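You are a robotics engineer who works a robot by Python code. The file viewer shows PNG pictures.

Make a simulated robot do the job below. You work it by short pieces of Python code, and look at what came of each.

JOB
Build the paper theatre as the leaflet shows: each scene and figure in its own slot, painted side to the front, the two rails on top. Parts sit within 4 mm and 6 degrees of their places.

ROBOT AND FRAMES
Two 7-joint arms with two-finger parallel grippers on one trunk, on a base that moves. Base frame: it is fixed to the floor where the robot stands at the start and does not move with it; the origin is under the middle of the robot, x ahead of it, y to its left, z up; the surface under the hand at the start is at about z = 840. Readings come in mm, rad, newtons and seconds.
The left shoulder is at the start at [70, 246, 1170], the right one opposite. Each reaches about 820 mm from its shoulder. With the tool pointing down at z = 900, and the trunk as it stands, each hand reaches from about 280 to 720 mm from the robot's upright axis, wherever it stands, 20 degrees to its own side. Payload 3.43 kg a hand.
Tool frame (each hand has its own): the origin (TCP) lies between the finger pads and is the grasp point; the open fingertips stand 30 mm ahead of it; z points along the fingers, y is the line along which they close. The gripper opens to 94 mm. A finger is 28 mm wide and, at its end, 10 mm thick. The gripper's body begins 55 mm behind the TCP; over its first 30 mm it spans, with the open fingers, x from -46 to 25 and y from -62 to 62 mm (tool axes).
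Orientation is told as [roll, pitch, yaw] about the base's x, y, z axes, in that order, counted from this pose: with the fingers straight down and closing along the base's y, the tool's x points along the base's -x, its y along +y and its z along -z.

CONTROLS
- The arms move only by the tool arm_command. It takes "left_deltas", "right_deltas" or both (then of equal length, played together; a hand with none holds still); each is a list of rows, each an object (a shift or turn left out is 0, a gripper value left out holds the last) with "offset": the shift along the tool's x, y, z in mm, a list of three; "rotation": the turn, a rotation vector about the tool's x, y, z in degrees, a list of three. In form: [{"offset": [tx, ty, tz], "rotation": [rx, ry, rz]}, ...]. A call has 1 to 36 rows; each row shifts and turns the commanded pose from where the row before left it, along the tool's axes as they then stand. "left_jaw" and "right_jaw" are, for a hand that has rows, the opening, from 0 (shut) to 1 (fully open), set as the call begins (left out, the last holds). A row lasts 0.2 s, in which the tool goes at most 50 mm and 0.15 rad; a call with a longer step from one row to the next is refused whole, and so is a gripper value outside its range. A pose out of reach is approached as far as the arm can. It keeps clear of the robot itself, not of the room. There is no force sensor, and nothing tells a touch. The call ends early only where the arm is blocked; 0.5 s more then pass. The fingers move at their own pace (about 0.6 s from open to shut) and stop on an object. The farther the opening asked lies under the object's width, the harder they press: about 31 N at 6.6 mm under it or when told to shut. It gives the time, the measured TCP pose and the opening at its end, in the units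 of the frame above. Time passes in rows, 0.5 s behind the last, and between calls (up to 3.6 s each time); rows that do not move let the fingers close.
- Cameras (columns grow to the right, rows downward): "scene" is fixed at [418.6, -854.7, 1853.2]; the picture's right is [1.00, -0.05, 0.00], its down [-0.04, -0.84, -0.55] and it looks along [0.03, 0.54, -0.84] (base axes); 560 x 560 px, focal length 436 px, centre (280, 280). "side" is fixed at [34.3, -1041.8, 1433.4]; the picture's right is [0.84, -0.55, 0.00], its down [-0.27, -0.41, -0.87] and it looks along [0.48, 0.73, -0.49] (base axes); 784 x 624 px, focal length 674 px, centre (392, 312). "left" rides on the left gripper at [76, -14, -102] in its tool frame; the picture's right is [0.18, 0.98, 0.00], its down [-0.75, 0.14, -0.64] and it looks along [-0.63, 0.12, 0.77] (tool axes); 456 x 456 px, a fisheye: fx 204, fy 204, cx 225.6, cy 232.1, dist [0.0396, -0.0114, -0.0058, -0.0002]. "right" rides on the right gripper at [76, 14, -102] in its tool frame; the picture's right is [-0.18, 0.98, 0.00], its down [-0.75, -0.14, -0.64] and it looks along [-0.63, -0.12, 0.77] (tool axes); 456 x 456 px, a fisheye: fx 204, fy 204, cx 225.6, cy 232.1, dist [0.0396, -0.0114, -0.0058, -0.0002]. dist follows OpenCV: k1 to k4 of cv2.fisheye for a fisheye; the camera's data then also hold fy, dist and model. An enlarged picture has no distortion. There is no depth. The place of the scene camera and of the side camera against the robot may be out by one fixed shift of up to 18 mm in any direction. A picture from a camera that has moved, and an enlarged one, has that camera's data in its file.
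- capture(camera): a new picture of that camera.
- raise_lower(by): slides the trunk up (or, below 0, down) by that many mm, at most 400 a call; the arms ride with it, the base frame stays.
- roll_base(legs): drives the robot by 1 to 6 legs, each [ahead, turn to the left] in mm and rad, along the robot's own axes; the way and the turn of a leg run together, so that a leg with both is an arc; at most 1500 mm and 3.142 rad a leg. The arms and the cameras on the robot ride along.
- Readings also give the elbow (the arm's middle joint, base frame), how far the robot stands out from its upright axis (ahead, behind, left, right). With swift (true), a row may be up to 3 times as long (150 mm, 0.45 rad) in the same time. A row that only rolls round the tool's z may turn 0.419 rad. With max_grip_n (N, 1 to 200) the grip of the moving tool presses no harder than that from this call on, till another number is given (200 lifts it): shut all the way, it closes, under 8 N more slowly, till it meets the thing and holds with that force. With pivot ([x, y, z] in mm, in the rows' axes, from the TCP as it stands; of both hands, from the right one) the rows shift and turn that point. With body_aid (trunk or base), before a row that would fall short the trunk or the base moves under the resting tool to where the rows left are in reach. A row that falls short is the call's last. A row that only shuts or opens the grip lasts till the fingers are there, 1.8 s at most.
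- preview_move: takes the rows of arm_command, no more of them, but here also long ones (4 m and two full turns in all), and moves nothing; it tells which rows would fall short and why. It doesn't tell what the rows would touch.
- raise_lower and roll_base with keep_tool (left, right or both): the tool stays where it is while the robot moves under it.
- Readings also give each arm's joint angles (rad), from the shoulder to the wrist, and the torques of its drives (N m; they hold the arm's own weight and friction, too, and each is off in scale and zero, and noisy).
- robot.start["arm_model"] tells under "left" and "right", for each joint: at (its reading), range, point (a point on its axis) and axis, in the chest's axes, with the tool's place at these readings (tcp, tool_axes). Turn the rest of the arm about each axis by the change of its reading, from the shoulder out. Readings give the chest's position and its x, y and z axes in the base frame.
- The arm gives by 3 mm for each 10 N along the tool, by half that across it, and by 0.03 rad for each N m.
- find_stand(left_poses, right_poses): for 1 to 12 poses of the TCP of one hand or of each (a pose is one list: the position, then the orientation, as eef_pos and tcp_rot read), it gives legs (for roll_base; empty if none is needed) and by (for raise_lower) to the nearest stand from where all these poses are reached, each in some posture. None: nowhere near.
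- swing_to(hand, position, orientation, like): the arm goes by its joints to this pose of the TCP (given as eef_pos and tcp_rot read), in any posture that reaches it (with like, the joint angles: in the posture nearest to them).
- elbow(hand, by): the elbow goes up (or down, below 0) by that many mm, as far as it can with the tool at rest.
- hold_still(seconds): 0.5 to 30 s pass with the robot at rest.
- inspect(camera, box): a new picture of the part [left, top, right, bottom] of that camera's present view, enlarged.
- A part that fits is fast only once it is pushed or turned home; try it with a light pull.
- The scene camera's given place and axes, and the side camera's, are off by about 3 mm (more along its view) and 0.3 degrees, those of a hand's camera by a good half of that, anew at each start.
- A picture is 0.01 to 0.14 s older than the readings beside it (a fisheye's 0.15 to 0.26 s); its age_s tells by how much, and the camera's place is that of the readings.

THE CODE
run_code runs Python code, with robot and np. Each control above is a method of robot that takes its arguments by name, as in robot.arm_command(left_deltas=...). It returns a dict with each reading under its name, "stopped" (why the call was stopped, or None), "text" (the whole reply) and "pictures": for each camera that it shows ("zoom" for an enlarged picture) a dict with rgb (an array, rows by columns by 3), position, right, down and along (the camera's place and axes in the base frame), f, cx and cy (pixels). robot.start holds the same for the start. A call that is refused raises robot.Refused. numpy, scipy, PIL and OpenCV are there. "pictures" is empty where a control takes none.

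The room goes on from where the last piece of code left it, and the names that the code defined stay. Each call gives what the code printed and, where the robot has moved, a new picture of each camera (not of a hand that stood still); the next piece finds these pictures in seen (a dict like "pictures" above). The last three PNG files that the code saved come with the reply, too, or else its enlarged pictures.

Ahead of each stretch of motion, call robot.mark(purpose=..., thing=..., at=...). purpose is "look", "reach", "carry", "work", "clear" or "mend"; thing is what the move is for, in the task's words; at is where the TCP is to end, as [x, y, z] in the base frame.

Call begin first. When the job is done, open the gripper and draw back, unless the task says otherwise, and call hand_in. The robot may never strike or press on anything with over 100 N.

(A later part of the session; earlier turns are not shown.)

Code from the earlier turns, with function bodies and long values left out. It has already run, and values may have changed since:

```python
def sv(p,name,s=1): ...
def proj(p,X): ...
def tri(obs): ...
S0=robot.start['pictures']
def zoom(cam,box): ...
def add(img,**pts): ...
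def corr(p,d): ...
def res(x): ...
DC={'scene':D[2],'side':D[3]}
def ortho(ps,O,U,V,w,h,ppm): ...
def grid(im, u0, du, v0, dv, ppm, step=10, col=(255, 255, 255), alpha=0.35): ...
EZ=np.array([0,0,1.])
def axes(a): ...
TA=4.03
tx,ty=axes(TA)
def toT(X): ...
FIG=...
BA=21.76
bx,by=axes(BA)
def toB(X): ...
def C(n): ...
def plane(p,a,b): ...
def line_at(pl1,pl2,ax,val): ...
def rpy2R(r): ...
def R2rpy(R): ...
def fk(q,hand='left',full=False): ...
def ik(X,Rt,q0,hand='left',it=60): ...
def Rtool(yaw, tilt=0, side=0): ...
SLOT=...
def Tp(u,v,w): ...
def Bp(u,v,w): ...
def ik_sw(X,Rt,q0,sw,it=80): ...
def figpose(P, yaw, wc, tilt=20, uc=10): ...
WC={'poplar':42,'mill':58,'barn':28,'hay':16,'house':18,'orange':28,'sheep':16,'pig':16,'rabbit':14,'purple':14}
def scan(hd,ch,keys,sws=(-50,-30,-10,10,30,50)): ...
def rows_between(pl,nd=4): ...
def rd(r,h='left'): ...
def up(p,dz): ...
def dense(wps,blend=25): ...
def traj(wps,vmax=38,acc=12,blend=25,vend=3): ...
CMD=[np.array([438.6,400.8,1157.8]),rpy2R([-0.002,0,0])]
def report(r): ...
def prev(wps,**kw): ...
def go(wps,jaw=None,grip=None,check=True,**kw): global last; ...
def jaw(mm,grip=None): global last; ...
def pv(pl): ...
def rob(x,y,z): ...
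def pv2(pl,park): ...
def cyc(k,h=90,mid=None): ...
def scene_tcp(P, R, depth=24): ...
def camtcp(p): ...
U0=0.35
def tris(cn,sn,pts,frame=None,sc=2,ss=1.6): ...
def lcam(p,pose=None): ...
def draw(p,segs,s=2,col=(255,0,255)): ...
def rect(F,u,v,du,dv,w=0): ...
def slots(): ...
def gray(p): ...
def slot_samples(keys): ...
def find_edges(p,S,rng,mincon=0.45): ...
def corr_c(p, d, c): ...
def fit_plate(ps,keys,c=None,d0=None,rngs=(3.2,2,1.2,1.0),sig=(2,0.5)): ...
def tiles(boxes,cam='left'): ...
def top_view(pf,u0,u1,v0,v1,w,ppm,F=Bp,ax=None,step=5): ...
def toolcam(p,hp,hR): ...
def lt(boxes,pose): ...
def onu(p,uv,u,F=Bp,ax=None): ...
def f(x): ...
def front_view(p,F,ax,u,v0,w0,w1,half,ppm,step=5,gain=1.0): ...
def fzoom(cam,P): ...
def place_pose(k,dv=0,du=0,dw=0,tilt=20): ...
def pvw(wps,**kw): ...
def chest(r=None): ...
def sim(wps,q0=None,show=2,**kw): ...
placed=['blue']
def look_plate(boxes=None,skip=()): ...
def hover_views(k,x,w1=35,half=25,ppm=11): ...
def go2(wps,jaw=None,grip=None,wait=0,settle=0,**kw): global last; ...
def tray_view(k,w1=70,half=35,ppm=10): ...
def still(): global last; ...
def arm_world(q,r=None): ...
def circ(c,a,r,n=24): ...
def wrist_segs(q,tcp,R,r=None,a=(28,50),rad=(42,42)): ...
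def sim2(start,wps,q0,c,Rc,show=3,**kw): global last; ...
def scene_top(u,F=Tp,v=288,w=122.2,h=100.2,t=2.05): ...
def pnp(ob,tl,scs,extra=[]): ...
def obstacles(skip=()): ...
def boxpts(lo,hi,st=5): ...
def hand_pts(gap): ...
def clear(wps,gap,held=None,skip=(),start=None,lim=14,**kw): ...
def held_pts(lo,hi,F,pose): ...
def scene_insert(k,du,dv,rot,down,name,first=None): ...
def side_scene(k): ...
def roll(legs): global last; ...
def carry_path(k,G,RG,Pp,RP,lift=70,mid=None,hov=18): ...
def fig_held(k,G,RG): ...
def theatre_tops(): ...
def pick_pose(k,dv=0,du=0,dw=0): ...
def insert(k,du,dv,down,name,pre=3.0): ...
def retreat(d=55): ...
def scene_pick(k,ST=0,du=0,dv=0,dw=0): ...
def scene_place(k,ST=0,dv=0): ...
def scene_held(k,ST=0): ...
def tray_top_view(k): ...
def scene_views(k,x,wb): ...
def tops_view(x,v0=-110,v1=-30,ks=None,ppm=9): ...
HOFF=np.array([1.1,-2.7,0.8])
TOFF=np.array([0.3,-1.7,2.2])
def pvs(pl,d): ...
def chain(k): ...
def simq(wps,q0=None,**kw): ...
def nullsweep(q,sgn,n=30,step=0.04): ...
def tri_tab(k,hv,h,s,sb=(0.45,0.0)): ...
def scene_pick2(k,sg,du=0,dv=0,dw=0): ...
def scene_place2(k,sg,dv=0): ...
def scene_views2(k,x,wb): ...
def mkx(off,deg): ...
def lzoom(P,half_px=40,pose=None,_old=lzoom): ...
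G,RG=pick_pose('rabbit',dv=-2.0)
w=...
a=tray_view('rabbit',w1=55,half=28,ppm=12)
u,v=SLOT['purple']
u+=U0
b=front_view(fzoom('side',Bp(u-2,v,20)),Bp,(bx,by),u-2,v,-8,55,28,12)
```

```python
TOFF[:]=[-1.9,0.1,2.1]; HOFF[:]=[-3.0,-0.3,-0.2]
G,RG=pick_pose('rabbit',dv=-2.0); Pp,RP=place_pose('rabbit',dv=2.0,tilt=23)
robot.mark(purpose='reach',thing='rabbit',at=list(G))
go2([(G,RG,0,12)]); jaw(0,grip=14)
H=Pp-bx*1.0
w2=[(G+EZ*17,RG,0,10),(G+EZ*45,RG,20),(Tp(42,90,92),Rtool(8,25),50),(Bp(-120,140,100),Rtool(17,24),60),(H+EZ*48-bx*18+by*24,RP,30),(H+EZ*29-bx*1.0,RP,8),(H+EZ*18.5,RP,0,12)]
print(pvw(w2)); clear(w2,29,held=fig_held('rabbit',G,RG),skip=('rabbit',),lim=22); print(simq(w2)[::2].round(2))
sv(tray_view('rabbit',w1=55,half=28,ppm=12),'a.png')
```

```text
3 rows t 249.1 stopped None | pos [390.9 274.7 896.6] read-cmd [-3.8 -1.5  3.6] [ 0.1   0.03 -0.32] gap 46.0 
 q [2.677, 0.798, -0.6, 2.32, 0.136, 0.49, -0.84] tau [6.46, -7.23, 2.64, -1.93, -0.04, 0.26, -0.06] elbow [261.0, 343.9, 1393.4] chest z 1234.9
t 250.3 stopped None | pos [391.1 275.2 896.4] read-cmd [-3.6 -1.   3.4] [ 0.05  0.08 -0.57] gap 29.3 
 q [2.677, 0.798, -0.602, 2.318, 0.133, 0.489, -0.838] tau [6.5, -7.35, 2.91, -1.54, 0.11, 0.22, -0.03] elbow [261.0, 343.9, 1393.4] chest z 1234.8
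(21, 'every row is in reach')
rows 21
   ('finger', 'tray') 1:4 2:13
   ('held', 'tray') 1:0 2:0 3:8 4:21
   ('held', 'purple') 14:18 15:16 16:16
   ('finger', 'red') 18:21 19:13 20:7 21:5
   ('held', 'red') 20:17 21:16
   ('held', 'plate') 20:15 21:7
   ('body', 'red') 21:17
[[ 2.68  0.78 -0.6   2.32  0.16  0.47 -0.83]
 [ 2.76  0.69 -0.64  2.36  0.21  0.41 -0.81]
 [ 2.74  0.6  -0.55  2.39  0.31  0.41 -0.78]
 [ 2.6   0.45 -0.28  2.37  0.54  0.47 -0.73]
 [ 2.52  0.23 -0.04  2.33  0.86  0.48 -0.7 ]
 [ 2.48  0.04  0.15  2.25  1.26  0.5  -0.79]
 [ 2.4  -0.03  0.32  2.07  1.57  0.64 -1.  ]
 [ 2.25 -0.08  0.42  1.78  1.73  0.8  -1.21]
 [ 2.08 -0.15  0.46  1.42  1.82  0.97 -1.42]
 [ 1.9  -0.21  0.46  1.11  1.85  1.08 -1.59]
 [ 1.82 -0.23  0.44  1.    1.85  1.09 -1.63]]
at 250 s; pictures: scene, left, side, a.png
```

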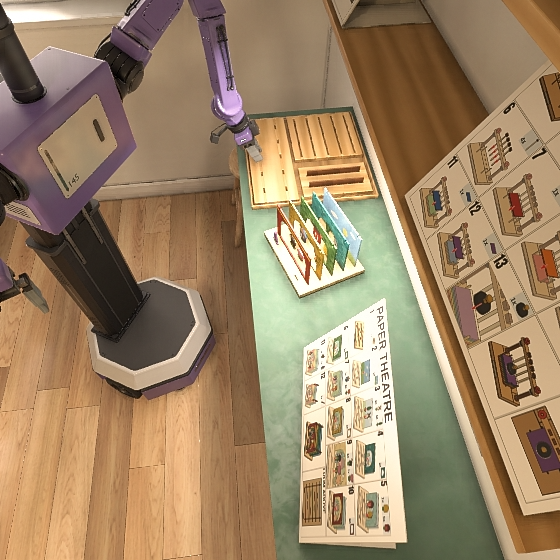

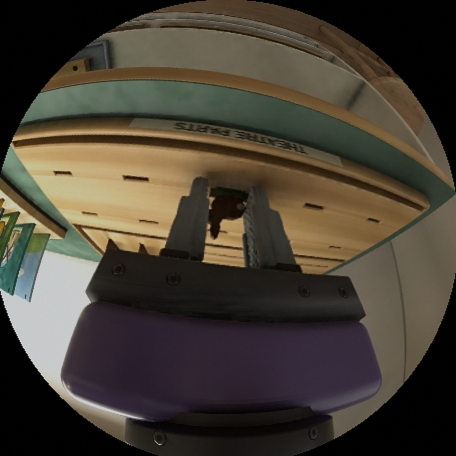

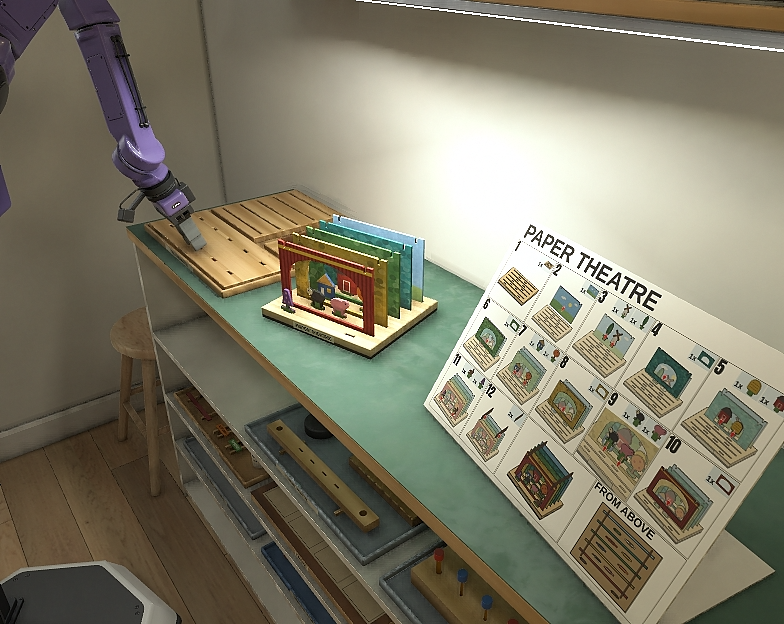

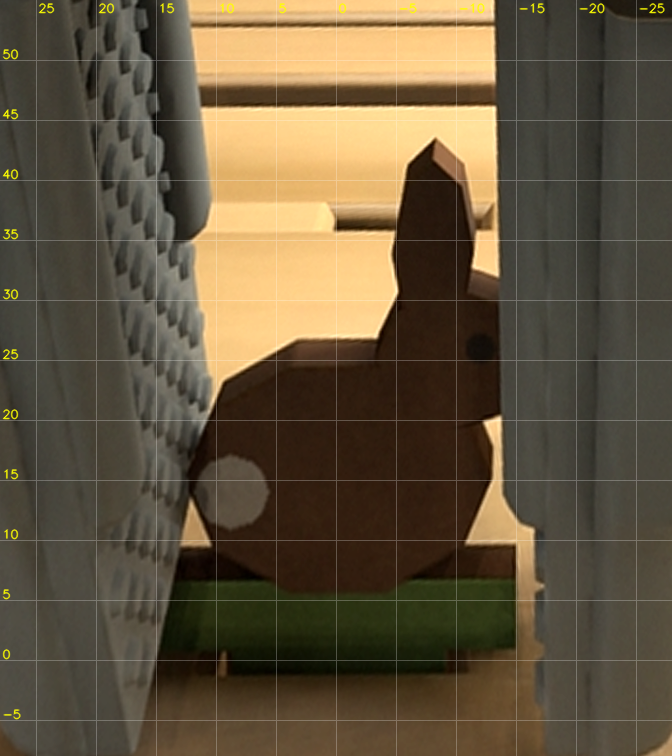

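```python
robot.mark(purpose='carry',thing='rabbit',at=list(H+EZ*18.5))
go2(w2); still()
x1=mkx((-3.0,-0.3,-0.2),(0.2,0.1,-0.4))
hv=hover_views('rabbit',x1)
```

```text
21 rows t 255.0 stopped None | pos [ 478.4 -212.2  917.1] read-cmd [-7.3 -1.3  2. ] [ 0.19  0.23 -0.51] gap 28.8 
 q [1.836, -0.216, 0.476, 1.037, 1.813, 1.096, -1.607] tau [17.38, 2.22, 2.9, -6.57, -0.21, -0.09, -0.01] elbow [282.8, 6.7, 1281.1] chest z 1236.0
at 256 s; pictures: scene, left, side, a.png
```

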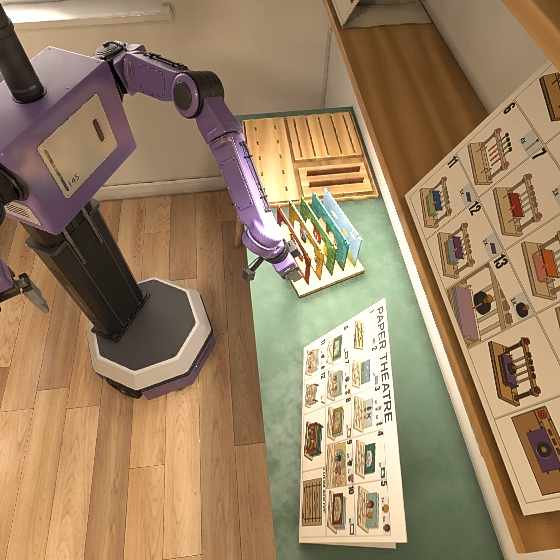

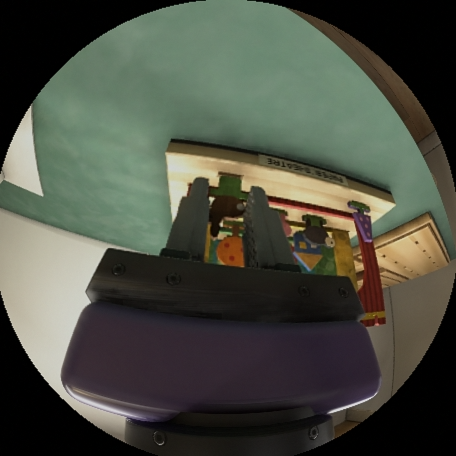

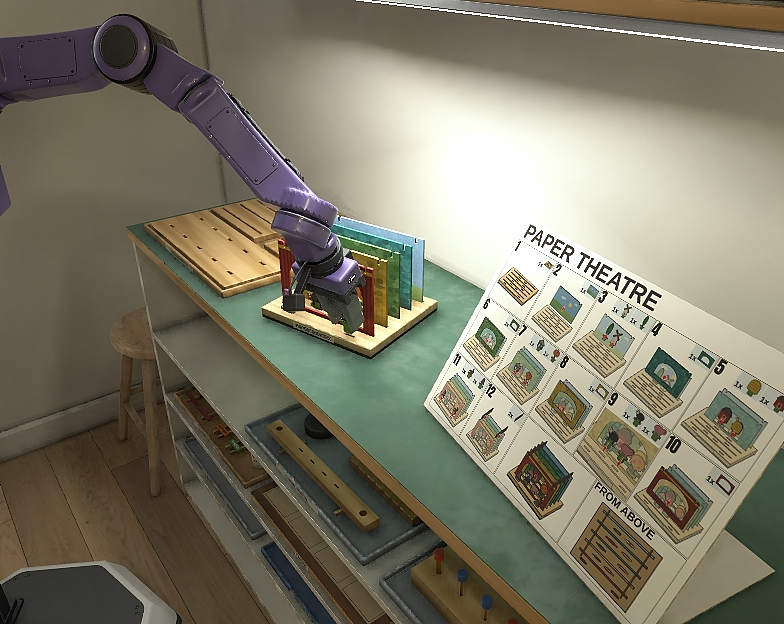

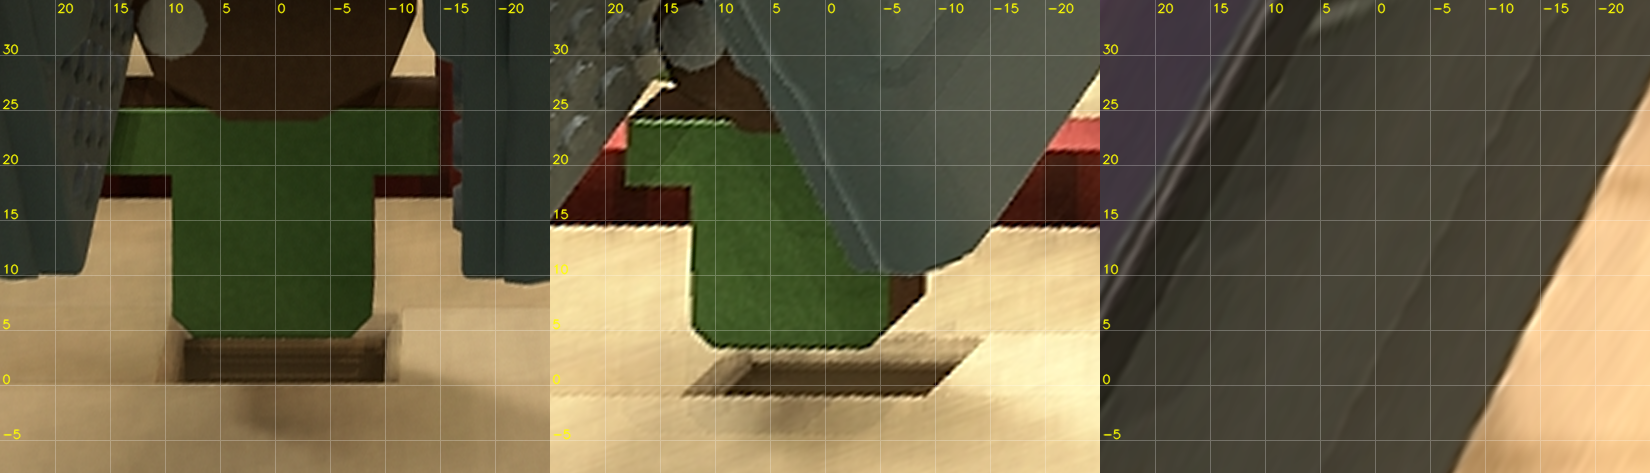

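```python
x1=mkx((-4.4,0.0,-0.7),(0.2,0.1,-0.4))
hv=hover_views('rabbit',x1)
tri_tab('rabbit',hv,(0.5,2.6),(3.1,3.4),sb=(0.55,0.25))
tri_tab('rabbit',hv,(9.65,17.4),(12.1,18.1),sb=(0.55,0.25))
```

```text
front face off [-2.96  0.09  5.42] resid 0.04
front face off [-3.1   8.98 20.08] resid 0.14
at 256 s; pictures: a.png
```

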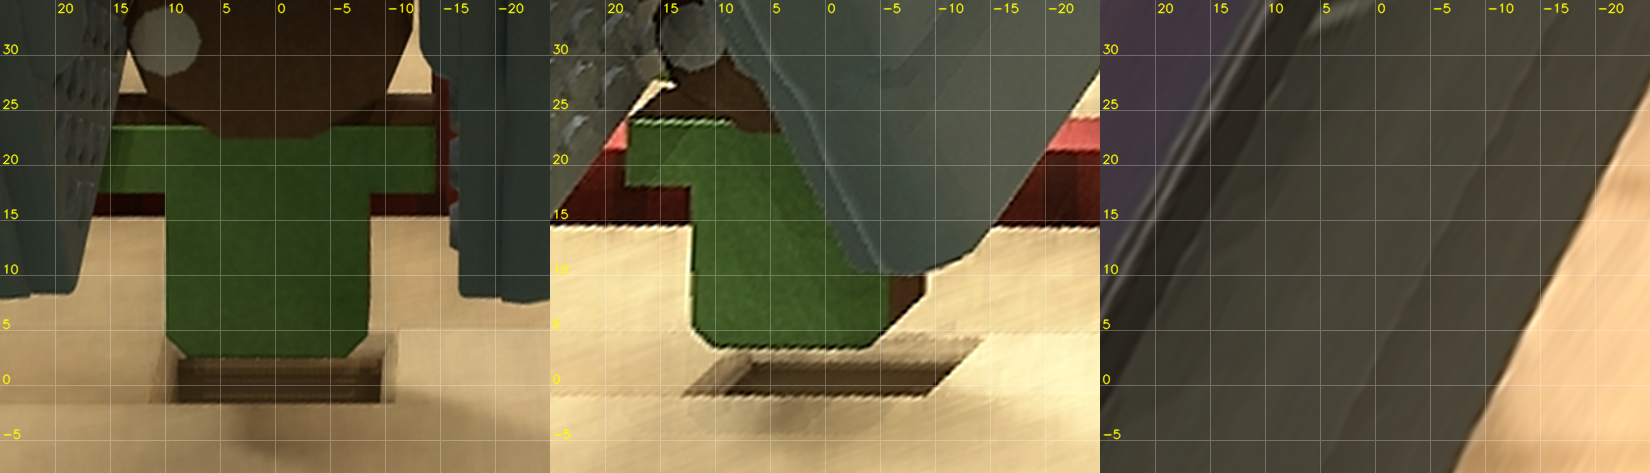

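```python
insert('rabbit',3.0,-0.15,18.8,'rabbit')
placed.append('rabbit')
```

```text
6 rows t 257.1 stopped None | pos [ 480.8 -211.8  898.7] read-cmd [-7.7 -1.9  2.4] [ 0.19  0.23 -0.51] gap 28.8 
 q [1.778, -0.223, 0.464, 0.986, 1.801, 1.086, -1.606] tau [17.2, 2.24, 2.47, -6.57, -0.24, -0.09, -0.04] elbow [282.8, 2.6, 1265.5] chest z 1236.0
at 257 s; pictures: scene, left, side, a.png
```

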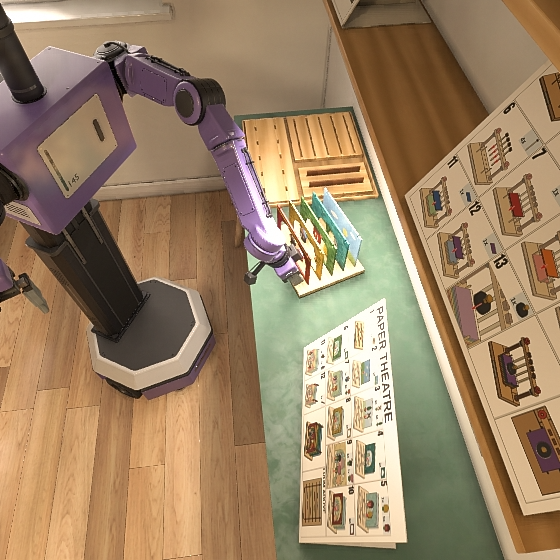

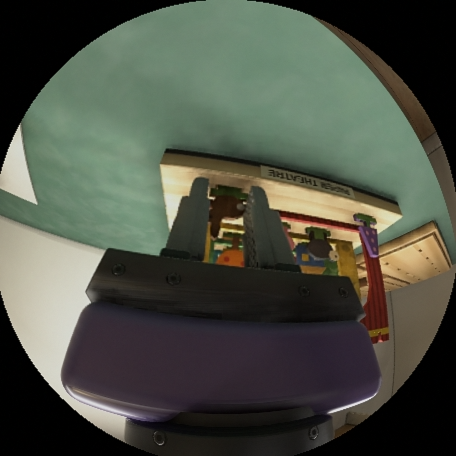

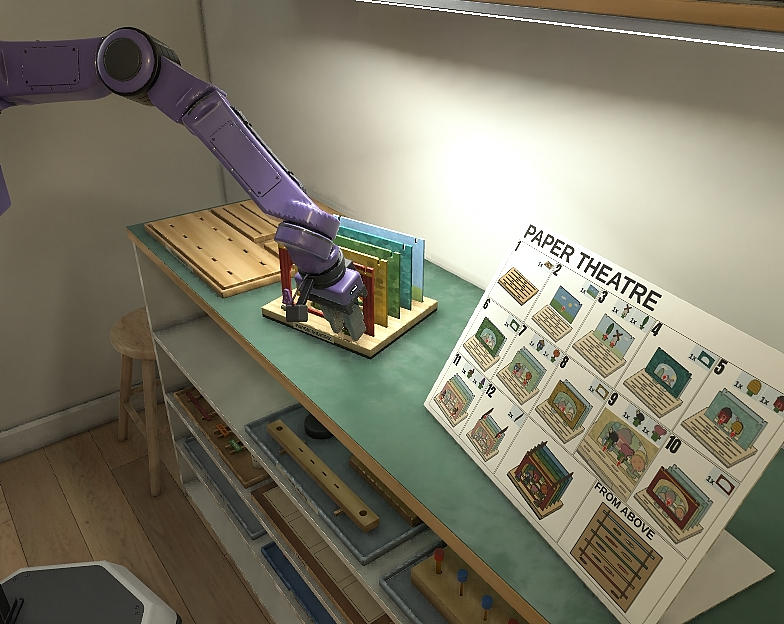

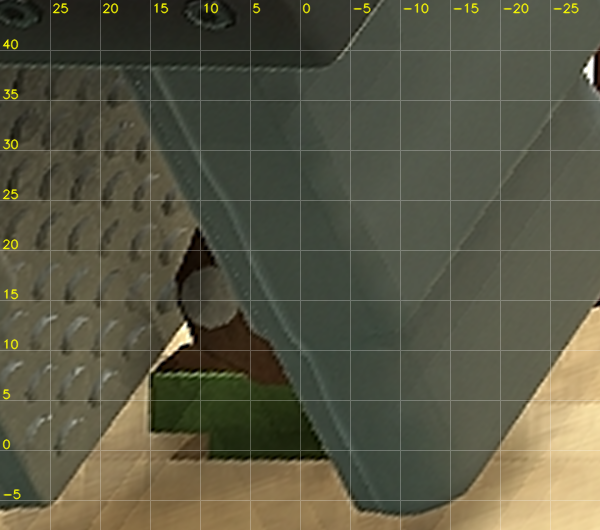

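```python
from PIL import Image
z1=zoom('side',[455,395,525,465]); z2=zoom('side',[500,430,600,520]); z3=zoom('side',[565,495,680,615]); z4=zoom('scene',[295,158,375,202])
def rs(a,h=620): return np.array(Image.fromarray(a).resize((int(a.shape[1]*h/a.shape[0]),h),Image.LANCZOS))
sv(np.hstack([rs(z1['rgb']),rs(z2['rgb'])]),'a.png'); sv(np.hstack([rs(z3['rgb']),rs(z4['rgb'])]),'b.png')
z5=zoom('scene',[296,385,336,425]); z6=zoom('scene',[296,418,336,462]); z7=zoom('scene',[294,472,330,532])
sv(np.hstack([rs(np.rot90(z['rgb']).copy(),520) for z in (z5,z6,z7)]),'c.png')
```

```text
at 257 s; pictures: a.png, b.png, c.png
```

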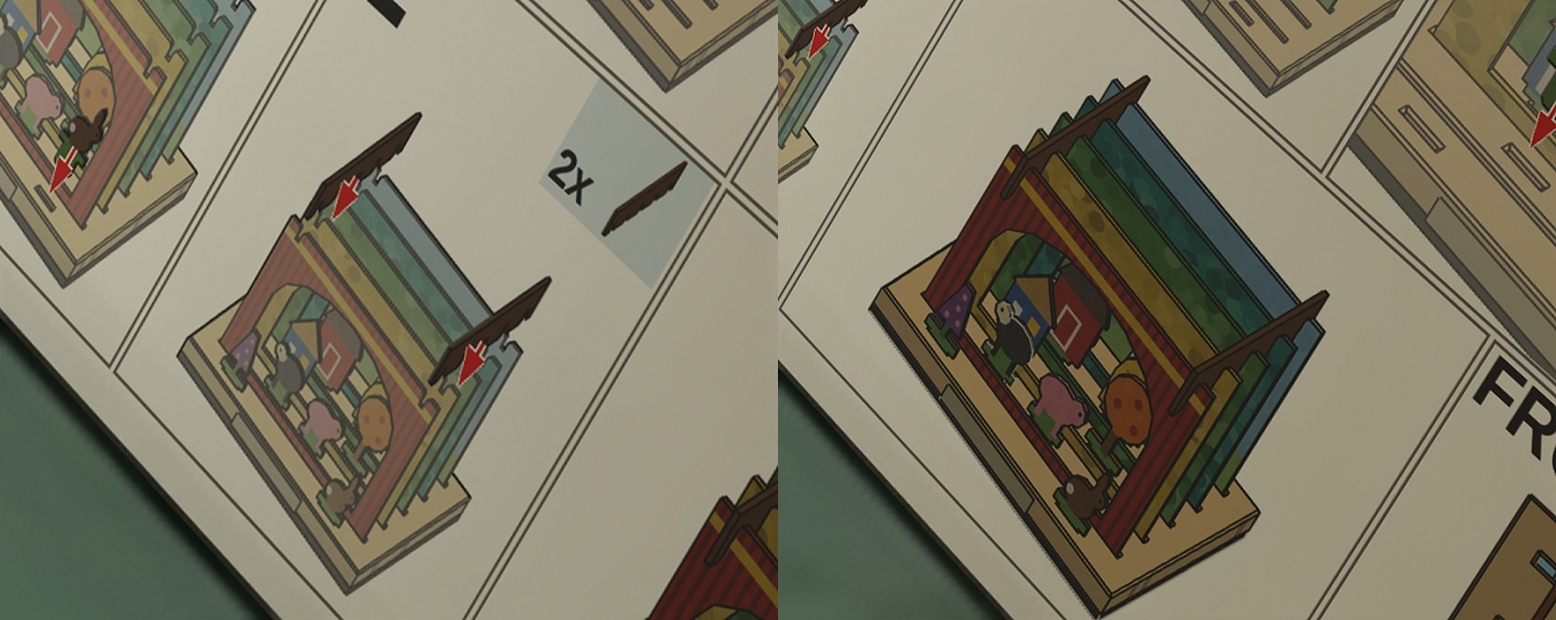

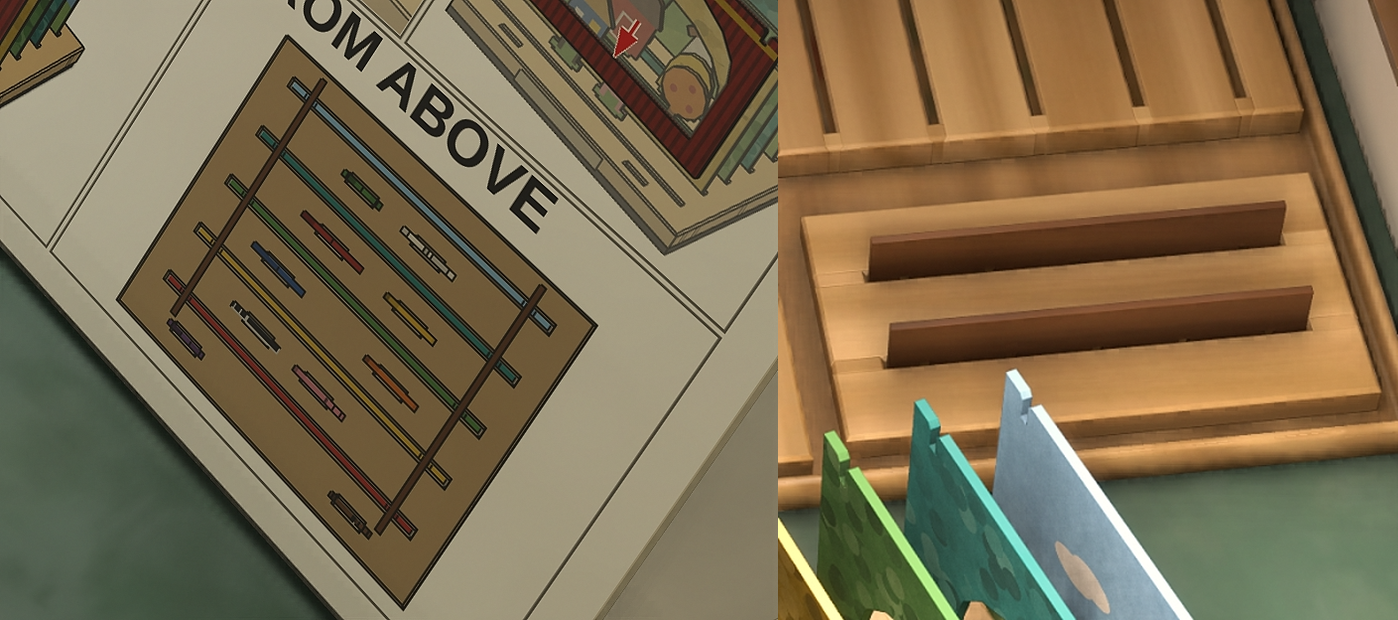

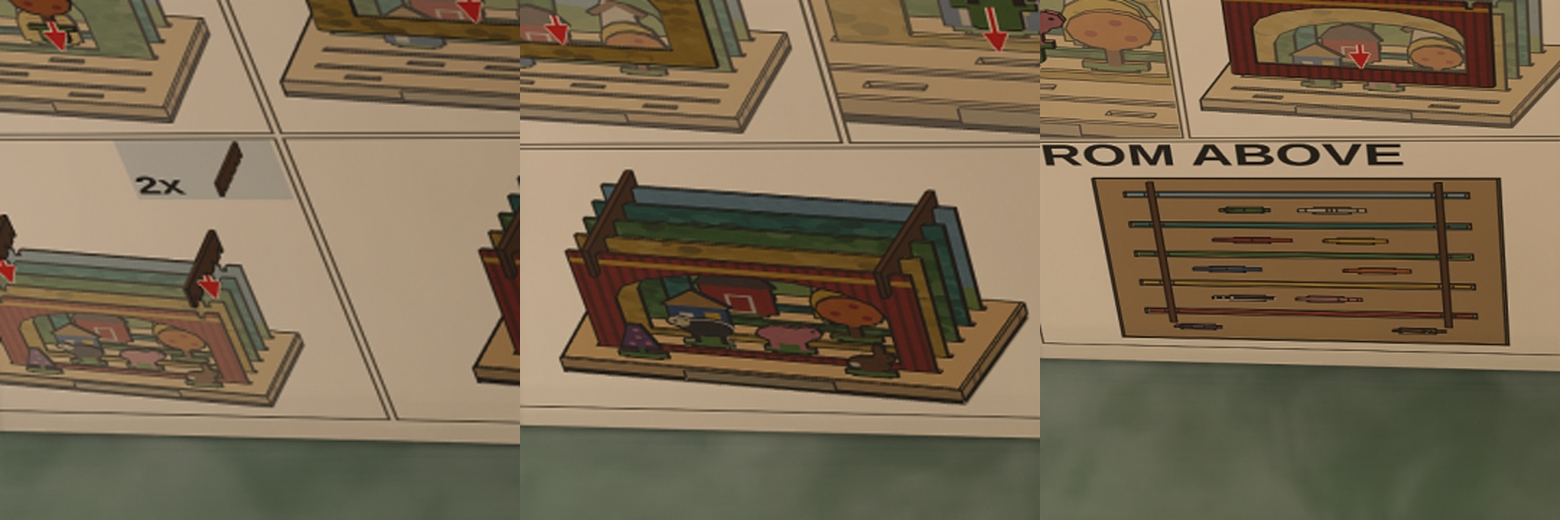

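```python
RTOP=18.5; RD=9.5
def rail_pose(P,yaw,tilt,depth=RD):   # P: middle of the rail's top edge
    R=Rtool(yaw,tilt); return P-EZ*depth-R[:,2]*30,R
def rail_pick(v,tilt,du=0,dv=0,dw=0): return rail_pose(Tp(265+du-TOFF[0],v+dv-TOFF[1],RTOP+dw-TOFF[2]),TA,tilt)
def rail_place(vb,tilt,top=133.5): return rail_pose(Bp(8+U0-HOFF[0],vb-HOFF[1],top-HOFF[2]),BA,tilt)
for tl in (12,17,22):
    out=[]
    pl=[retreat(50)[:2],(Bp(-120,60,150),Rtool(20,23)),(Tp(150,60,150),Rtool(10,tl))]
    for v,vb in ((50,-85),(100,85)):
        G,RG=rail_pick(v,tl); P,RP=rail_place(vb,tl)
        pl+=[(G+EZ*60,RG),(G,RG),(G+EZ*160,RG),(P+EZ*45,RP),(P,RP),(P+EZ*45,RP)]
    print(tl,pv(pl)[:260])
    Q=simq([(a,b,10) for a,b in pl]); print(Q.min(0).round(2),Q.max(0).round(2))
```

```text
12 every row is in reach
[ 1.67 -0.22  0.07  0.3   1.71  0.79 -2.87] [ 2.55  0.81  0.51  1.95  2.05  1.6  -1.34]
17 every row is in reach
[ 1.78 -0.22  0.01  0.54  1.66  0.67 -2.74] [ 2.57  0.81  0.51  1.98  2.    1.46 -1.34]
22 every row is in reach
[ 1.79 -0.22 -0.04  0.66  1.59  0.52 -2.59] [ 2.59  0.79  0.51  2.01  1.96  1.38 -1.34]
at 257 s; pictures: scene, side
```

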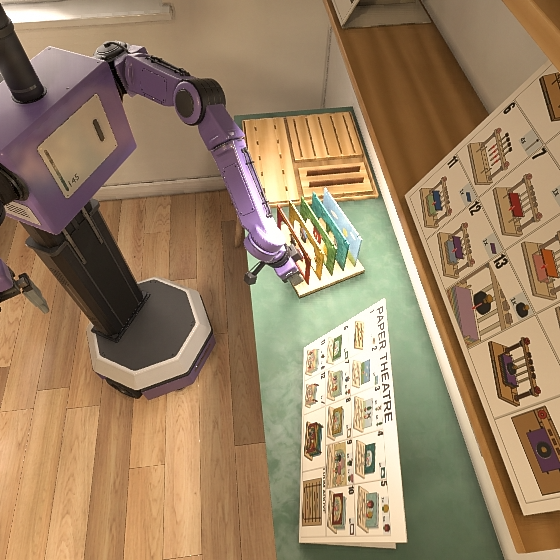

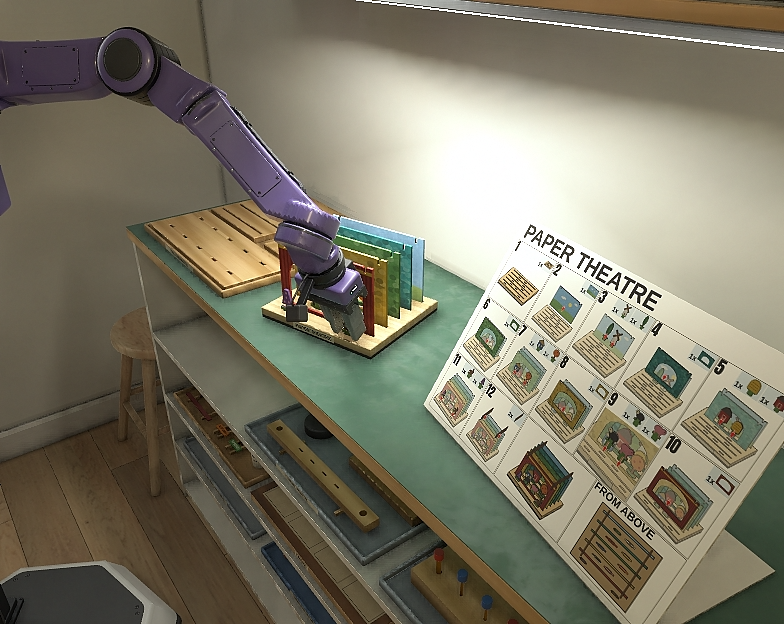

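```python
RT=20; TOFF[:]=[-2.5,-0.5,1.8]; HOFF[:]=[-4.0,-0.3,-0.5]
G,RG=rail_pick(50,RT)
w=[retreat(48),(Bp(-125,70,115),Rtool(19,23),50),(Tp(110,20,125),Rtool(10,21),50),(G-RG[:,2]*72,RG,35),(G-RG[:,2]*24,RG,0,16)]
print(pvw(w)); clear(w,40,skip=('rabbit',),lim=25); print(simq(w)[::3].round(2))
```

```text
(21, 'every row is in reach')
rows 21
   ('finger', 'red') 1:3 2:8 3:15 4:20 5:23 8:19 9:2 10:0 11:3
   ('finger', 'pig') 1:21
   ('finger', 'plate') 1:6 2:18
   ('body', 'red') 1:11 2:16
   ('finger', 'yellow') 10:13 11:8
   ('finger', 'rail1') 20:22 21:18
   ('finger', 'rail2') 20:22 21:18
   ('finger', 'tray') 21:25
[[ 1.79 -0.22  0.47  0.99  1.8   1.09 -1.61]
 [ 1.97 -0.18  0.5   1.22  1.81  1.08 -1.54]
 [ 2.25 -0.04  0.47  1.74  1.72  0.89 -1.28]
 [ 2.4   0.16  0.29  1.99  1.6   0.7  -1.29]
 [ 2.49  0.39  0.06  2.03  1.55  0.56 -1.56]
 [ 2.34  0.61  0.08  1.69  1.73  0.61 -2.11]
 [ 2.15  0.66  0.19  1.46  1.81  0.63 -2.33]]
at 257 s; pictures: scene, side
```

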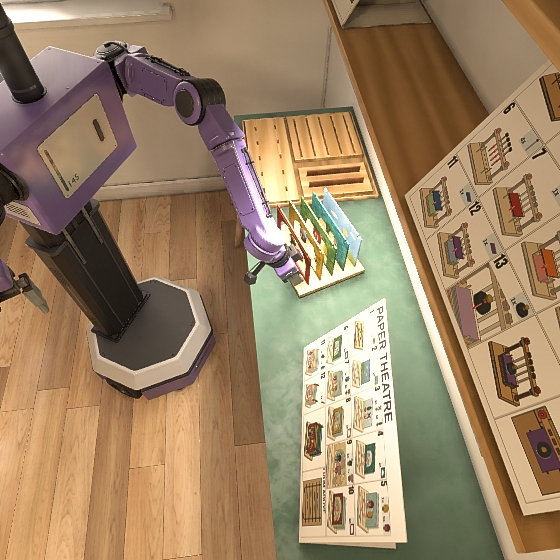

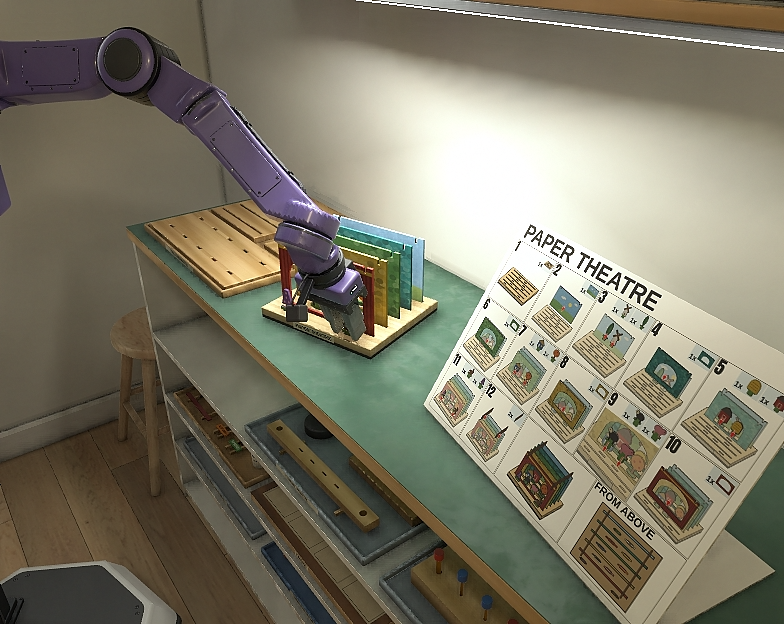

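```python
w=[retreat(55),(Bp(-118,20,172),Rtool(19,22),50),(Bp(-20,175,180),Rtool(11,21),60),(G-RG[:,2]*80,RG,35),(G-RG[:,2]*24,RG,0,16)]
print(pvw(w)); clear(w,40,skip=('rabbit',),lim=25); print(simq(w)[::3].round(2))
```

```text
(22, 'every row is in reach')
rows 22
   ('finger', 'red') 1:3 2:8 3:15 4:21 5:24 7:25 9:24 10:22 11:22
   ('finger', 'pig') 1:21
   ('finger', 'plate') 1:6 2:17
   ('body', 'red') 1:11 2:16
   ('finger', 'rail1') 21:22 22:18
   ('finger', 'rail2') 21:22 22:18
   ('finger', 'tray') 22:25
[[ 1.79 -0.22  0.47  0.99  1.8   1.09 -1.61]
 [ 1.99 -0.18  0.52  1.19  1.82  1.11 -1.57]
 [ 2.3   0.    0.53  1.64  1.8   1.03 -1.5 ]
 [ 2.48  0.24  0.39  1.94  1.71  0.88 -1.56]
 [ 2.56  0.46  0.16  1.99  1.63  0.75 -1.77]
 [ 2.37  0.63  0.13  1.7   1.68  0.69 -2.13]
 [ 2.2   0.69  0.2   1.5   1.75  0.67 -2.32]
 [ 2.04  0.68  0.26  1.38  1.78  0.63 -2.34]]
at 257 s; pictures: scene, side
```

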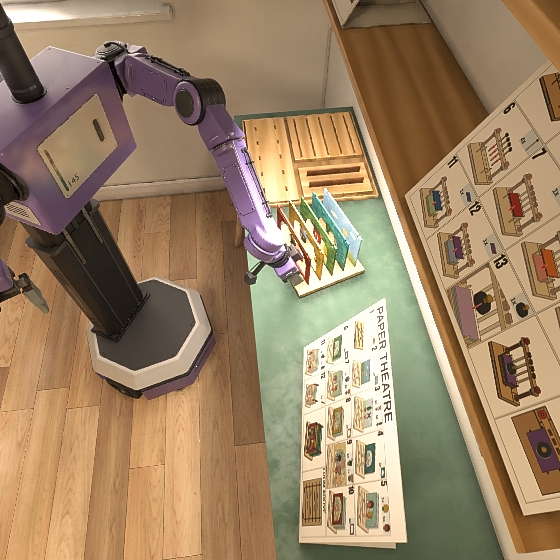

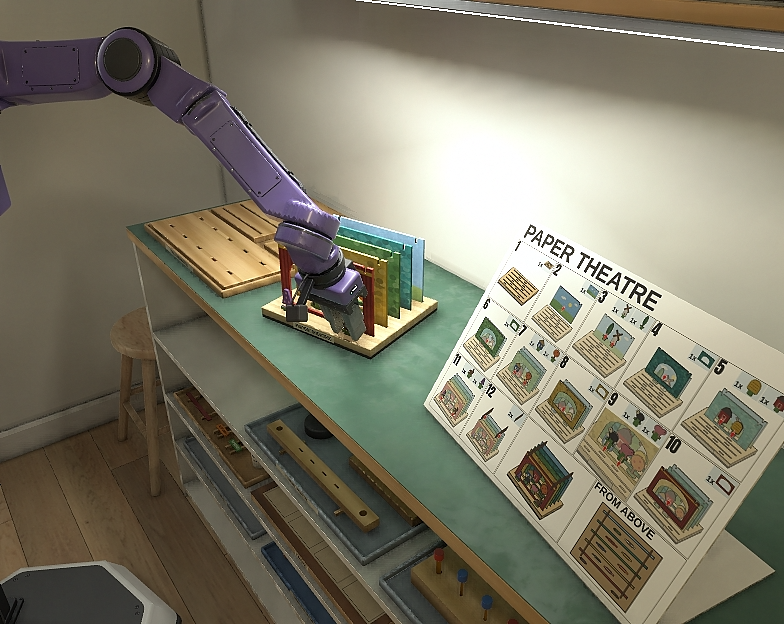

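```python
robot.mark(purpose='reach',thing='rail',at=list(G-RG[:,2]*24))
go2(w,jaw=40,wait=2); still()
def rail_views(v):
    hi=[lzoom(Tp(u,v,15),40) for u in (180,215,260,320)]+[lzoom(Tp(u,150-v,15),40) for u in (180,230,300)]
    return top_view(hi,160,365,25,125,RTOP,5,F=Tp,ax=(tx,ty)),hi
im,hi=rail_views(50); sv(im,'a.png')
ps=fzoom('scene',Tp(265,50,15)); q=proj(corr(S0['scene'],DC['scene']),[Tp(u_,v_,w_) for u_ in (165,365) for v_ in (40,110) for w_ in (0,70)])
ps=corr(zoom('scene',[*q.min(0),*q.max(0)]),DC['scene'])
sv(grid(ortho(ps,Tp(165,48,70),tx,-EZ,200,80,7),165,1,70,-1,7,10,alpha=0.25),'b.png')
u,v=SLOT['rabbit']; u+=U0
sv(front_view(fzoom('side',Bp(u-2,v,20)),Bp,(bx,by),u-2,v,-8,55,28,8),'c.png')
```

```text
24 rows t 262.6 stopped None | pos [624.9 143.3 917.9] read-cmd [-5.9 -1.7  2. ] [ 0.29  0.48 -0.65] gap 39.8 
 q [2.065, 0.672, 0.243, 1.401, 1.791, 0.628, -2.347] tau [15.52, -3.6, 4.68, -5.85, -0.05, -0.27, 0.01] elbow [339.2, 256.2, 1319.7] chest z 1236.1
at 263 s; pictures: scene, left, side, a.png, b.png, c.png
```

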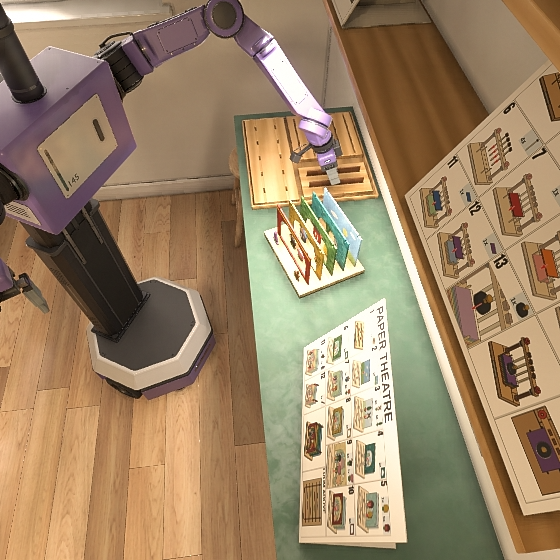

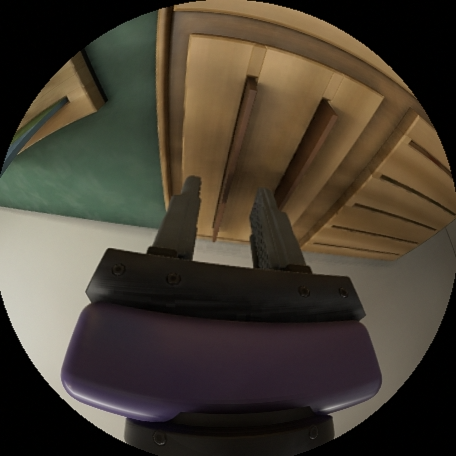

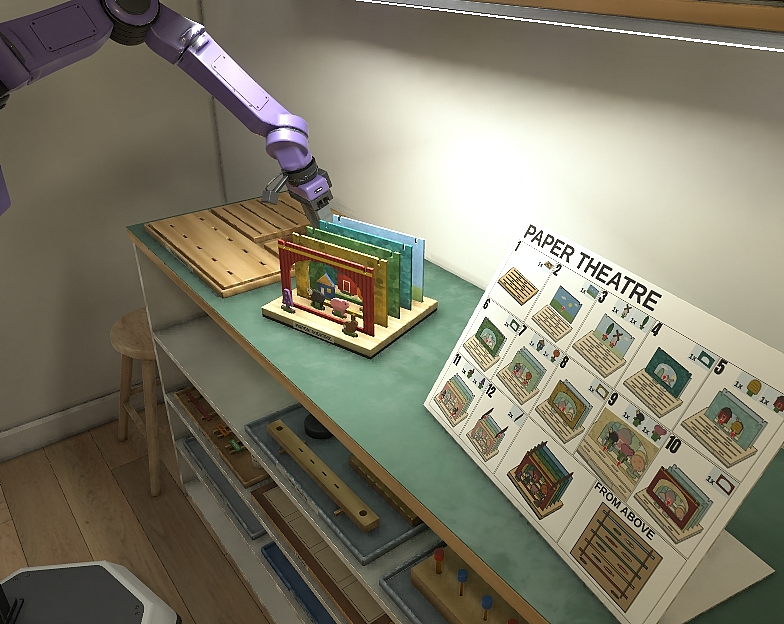

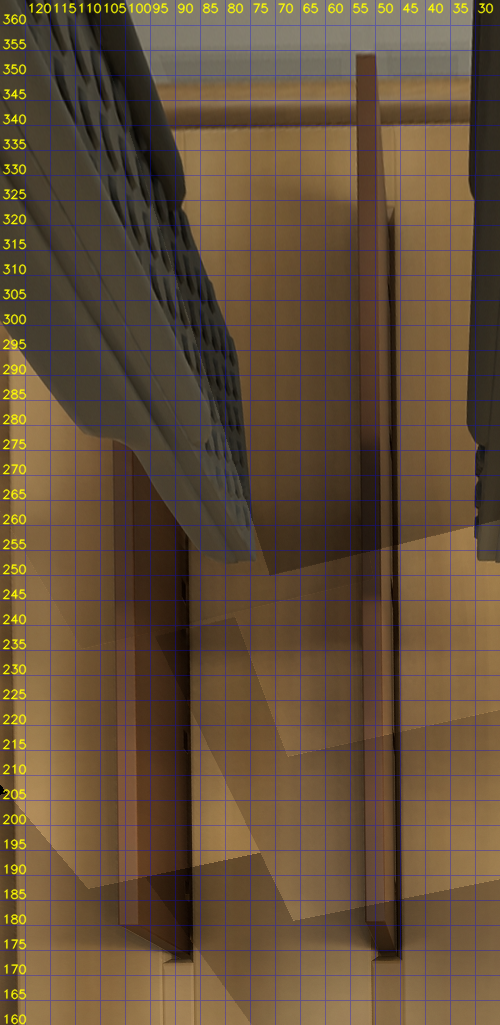

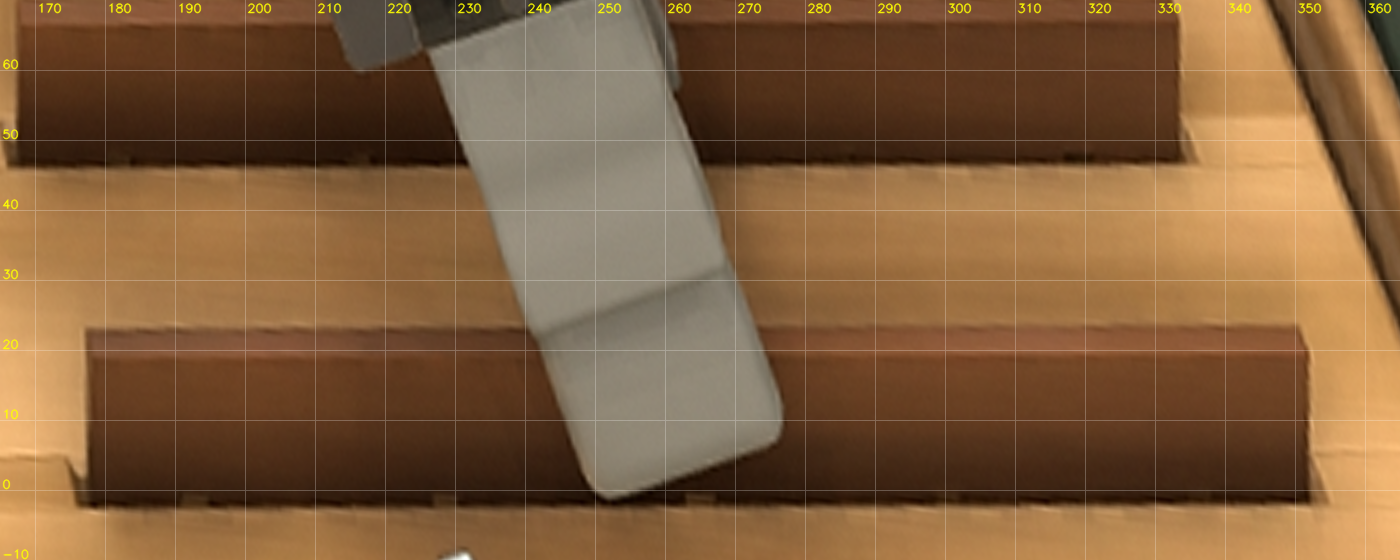

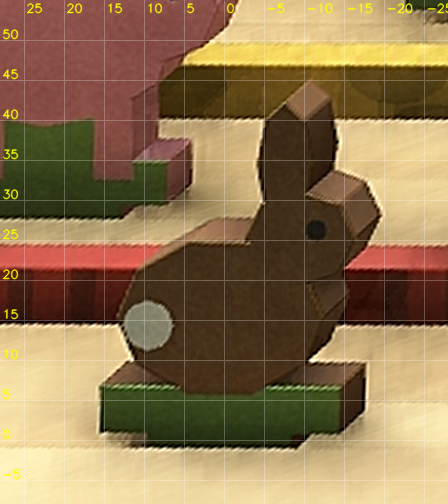

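```python
RTOP=19.3; TOFF[:]=[-4.1,-1.05,2.0]; GO=-9.0; RD=10.0
def rail_pick(v,tilt,yaw=0.6): return rail_pose(Tp(264.6+GO-TOFF[0],v-TOFF[1],RTOP-TOFF[2]),TA+yaw,tilt,RD)
def rail_place(vb,tilt,top=131.4,yaw=0.55): return rail_pose(Bp(8+U0+GO-HOFF[0],vb-HOFF[1],top-HOFF[2]),BA+yaw,tilt,RD)
G,RG=rail_pick(50,RT)
robot.mark(purpose='reach',thing='rail',at=list(G))
go2([(G,RG,0,12)],jaw=20); jaw(0,grip=30)
Pp,RP=rail_place(-85,RT)
Gt,RGt=rail_pose(Tp(264.6+GO,50,RTOP),TA,RT,RD)
heldrail=held_pts((177,48,-14),(352,52,19.3),Tp,(Gt,RGt))
HV=33
w2=[(G+EZ*18,RG,0,10),(G+EZ*110-tx*8,RG,50),(Bp(45,165,toB(Pp)[2]+52),Rtool(12,RT),50),(Pp+EZ*52+by*50,RP,40),(Pp+EZ*HV,RP,0,14)]
print(pvw(w2)); clear(w2,4,held=heldrail,skip=('rail2',),lim=25); print(simq(w2)[::3].round(2))
```

```text
3 rows t 264.1 stopped None | pos [626.4 143.2 895.6] read-cmd [-4.7 -2.3  2.1] [ 0.24  0.42 -0.64] gap 19.9 
 q [1.993, 0.66, 0.262, 1.361, 1.785, 0.595, -2.311] tau [16.03, -2.71, 4.53, -5.11, -0.01, -0.11, -0.06] elbow [344.1, 250.4, 1306.0] chest z 1236.1
t 264.7 stopped None | pos [626.3 143.4 895.7] read-cmd [-4.8 -2.1  2.2] [ 0.23  0.48 -0.69] gap 2.8 
 q [1.993, 0.66, 0.26, 1.361, 1.785, 0.597, -2.311] tau [15.72, -2.78, 4.88, -5.21, 0.01, -0.19, -0.09] elbow [344.1, 250.4, 1306.0] chest z 1236.1
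(21, 'every row is in reach')
rows 21
   ('finger', 'tray') 1:5 2:13 3:23
   ('held', 'tray') 1:0 2:0 3:5 4:21
   ('held', 'red') 17:24 18:21 19:17 20:13 21:10
   ('held', 'green') 17:24 18:21 19:17 20:13 21:10
   ('held', 'blue') 17:24 18:21 19:17 20:13 21:10
   ('held', 'yellow') 17:24 18:21 19:17 20:13 21:10
   ('held', 'teal') 17:24 18:21 19:17 20:13 21:10
[[ 2.    0.67  0.26  1.35  1.79  0.6  -2.32]
 [ 2.15  0.69  0.23  1.44  1.78  0.68 -2.36]
 [ 2.41  0.64  0.17  1.64  1.76  0.8  -2.27]
 [ 2.51  0.46  0.24  1.79  1.77  0.89 -1.99]
 [ 2.32  0.24  0.41  1.51  1.87  1.05 -1.93]
 [ 2.13  0.04  0.48  1.14  1.94  1.22 -1.97]
 [ 1.99 -0.07  0.49  0.87  1.95  1.32 -2.06]]
at 265 s; pictures: scene, left, side
```

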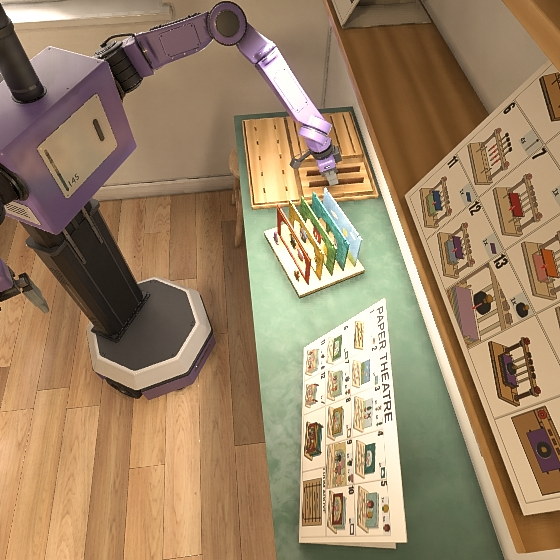

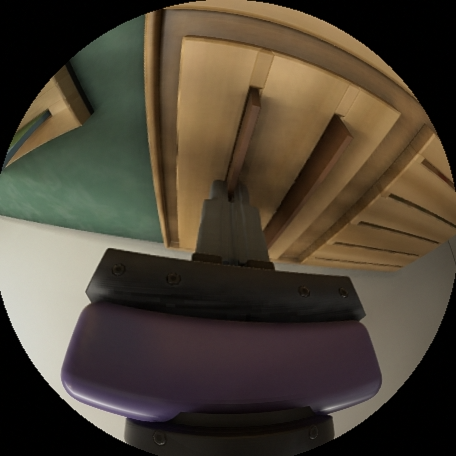

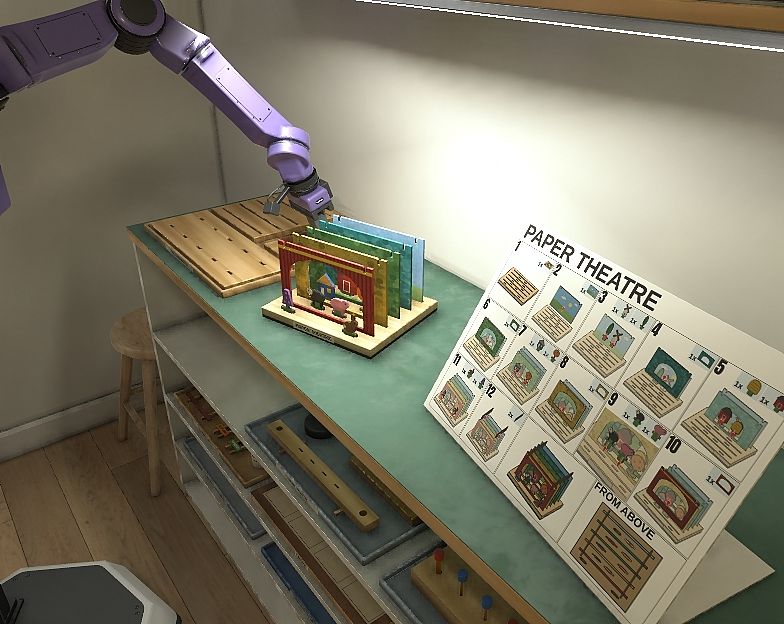

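```python
HV=30.5
w2=[(G+EZ*18,RG,0,10),(G+EZ*110-tx*8,RG,50),(Bp(45,165,toB(Pp)[2]+54),Rtool(12,RT),50),(Pp+EZ*54+by*45,RP,36),(Pp+EZ*HV,RP,0,12)]
robot.mark(purpose='carry',thing='rail',at=list(Pp+EZ*HV))
go2(w2); still()
def rail_side(vb,name='b.png',ppm=8):
    q=proj(corr(S0['side'],DC['side']),[Bp(u_,vb,w_) for u_ in (-92,108) for w_ in (90,175)])
    ps=corr(zoom('side',[*q.min(0),*q.max(0)]),DC['side'])
    sv(grid(ortho(ps,Bp(-92,vb-2,175),bx,-EZ,200,85,ppm,),-92,1,175,-1,ppm,10,alpha=0.25),name); return ps
ps=rail_side(-85)
x1=mkx((-4.0,-0.3,-0.5),(0.2,0.2,-0.5))
hi=[corr_c(lzoom(Bp(u_,-85,125),36),x1,CMD[0]) for u_ in (-72,-45,-15,30,75)]
sv(top_view(hi,-90,105,-110,-60,121.4,6),'a.png')
sv(np.hstack([h['rgb'] for h in hi[:3]]),'c.png')
```

```text
21 rows t 269.5 stopped None | pos [ 567.5 -195.3 1039.7] read-cmd [-7.1 -1.5 -0.1] [-0.02  0.18 -0.52] gap 2.8 
 q [1.895, -0.133, 0.487, 0.707, 1.946, 1.386, -2.128] tau [18.96, 1.98, 2.32, -7.62, -0.15, -0.25, -0.03] elbow [295.6, 26.0, 1297.1] chest z 1234.3
at 270 s; pictures: scene, left, side, b.png, a.png, c.png
```

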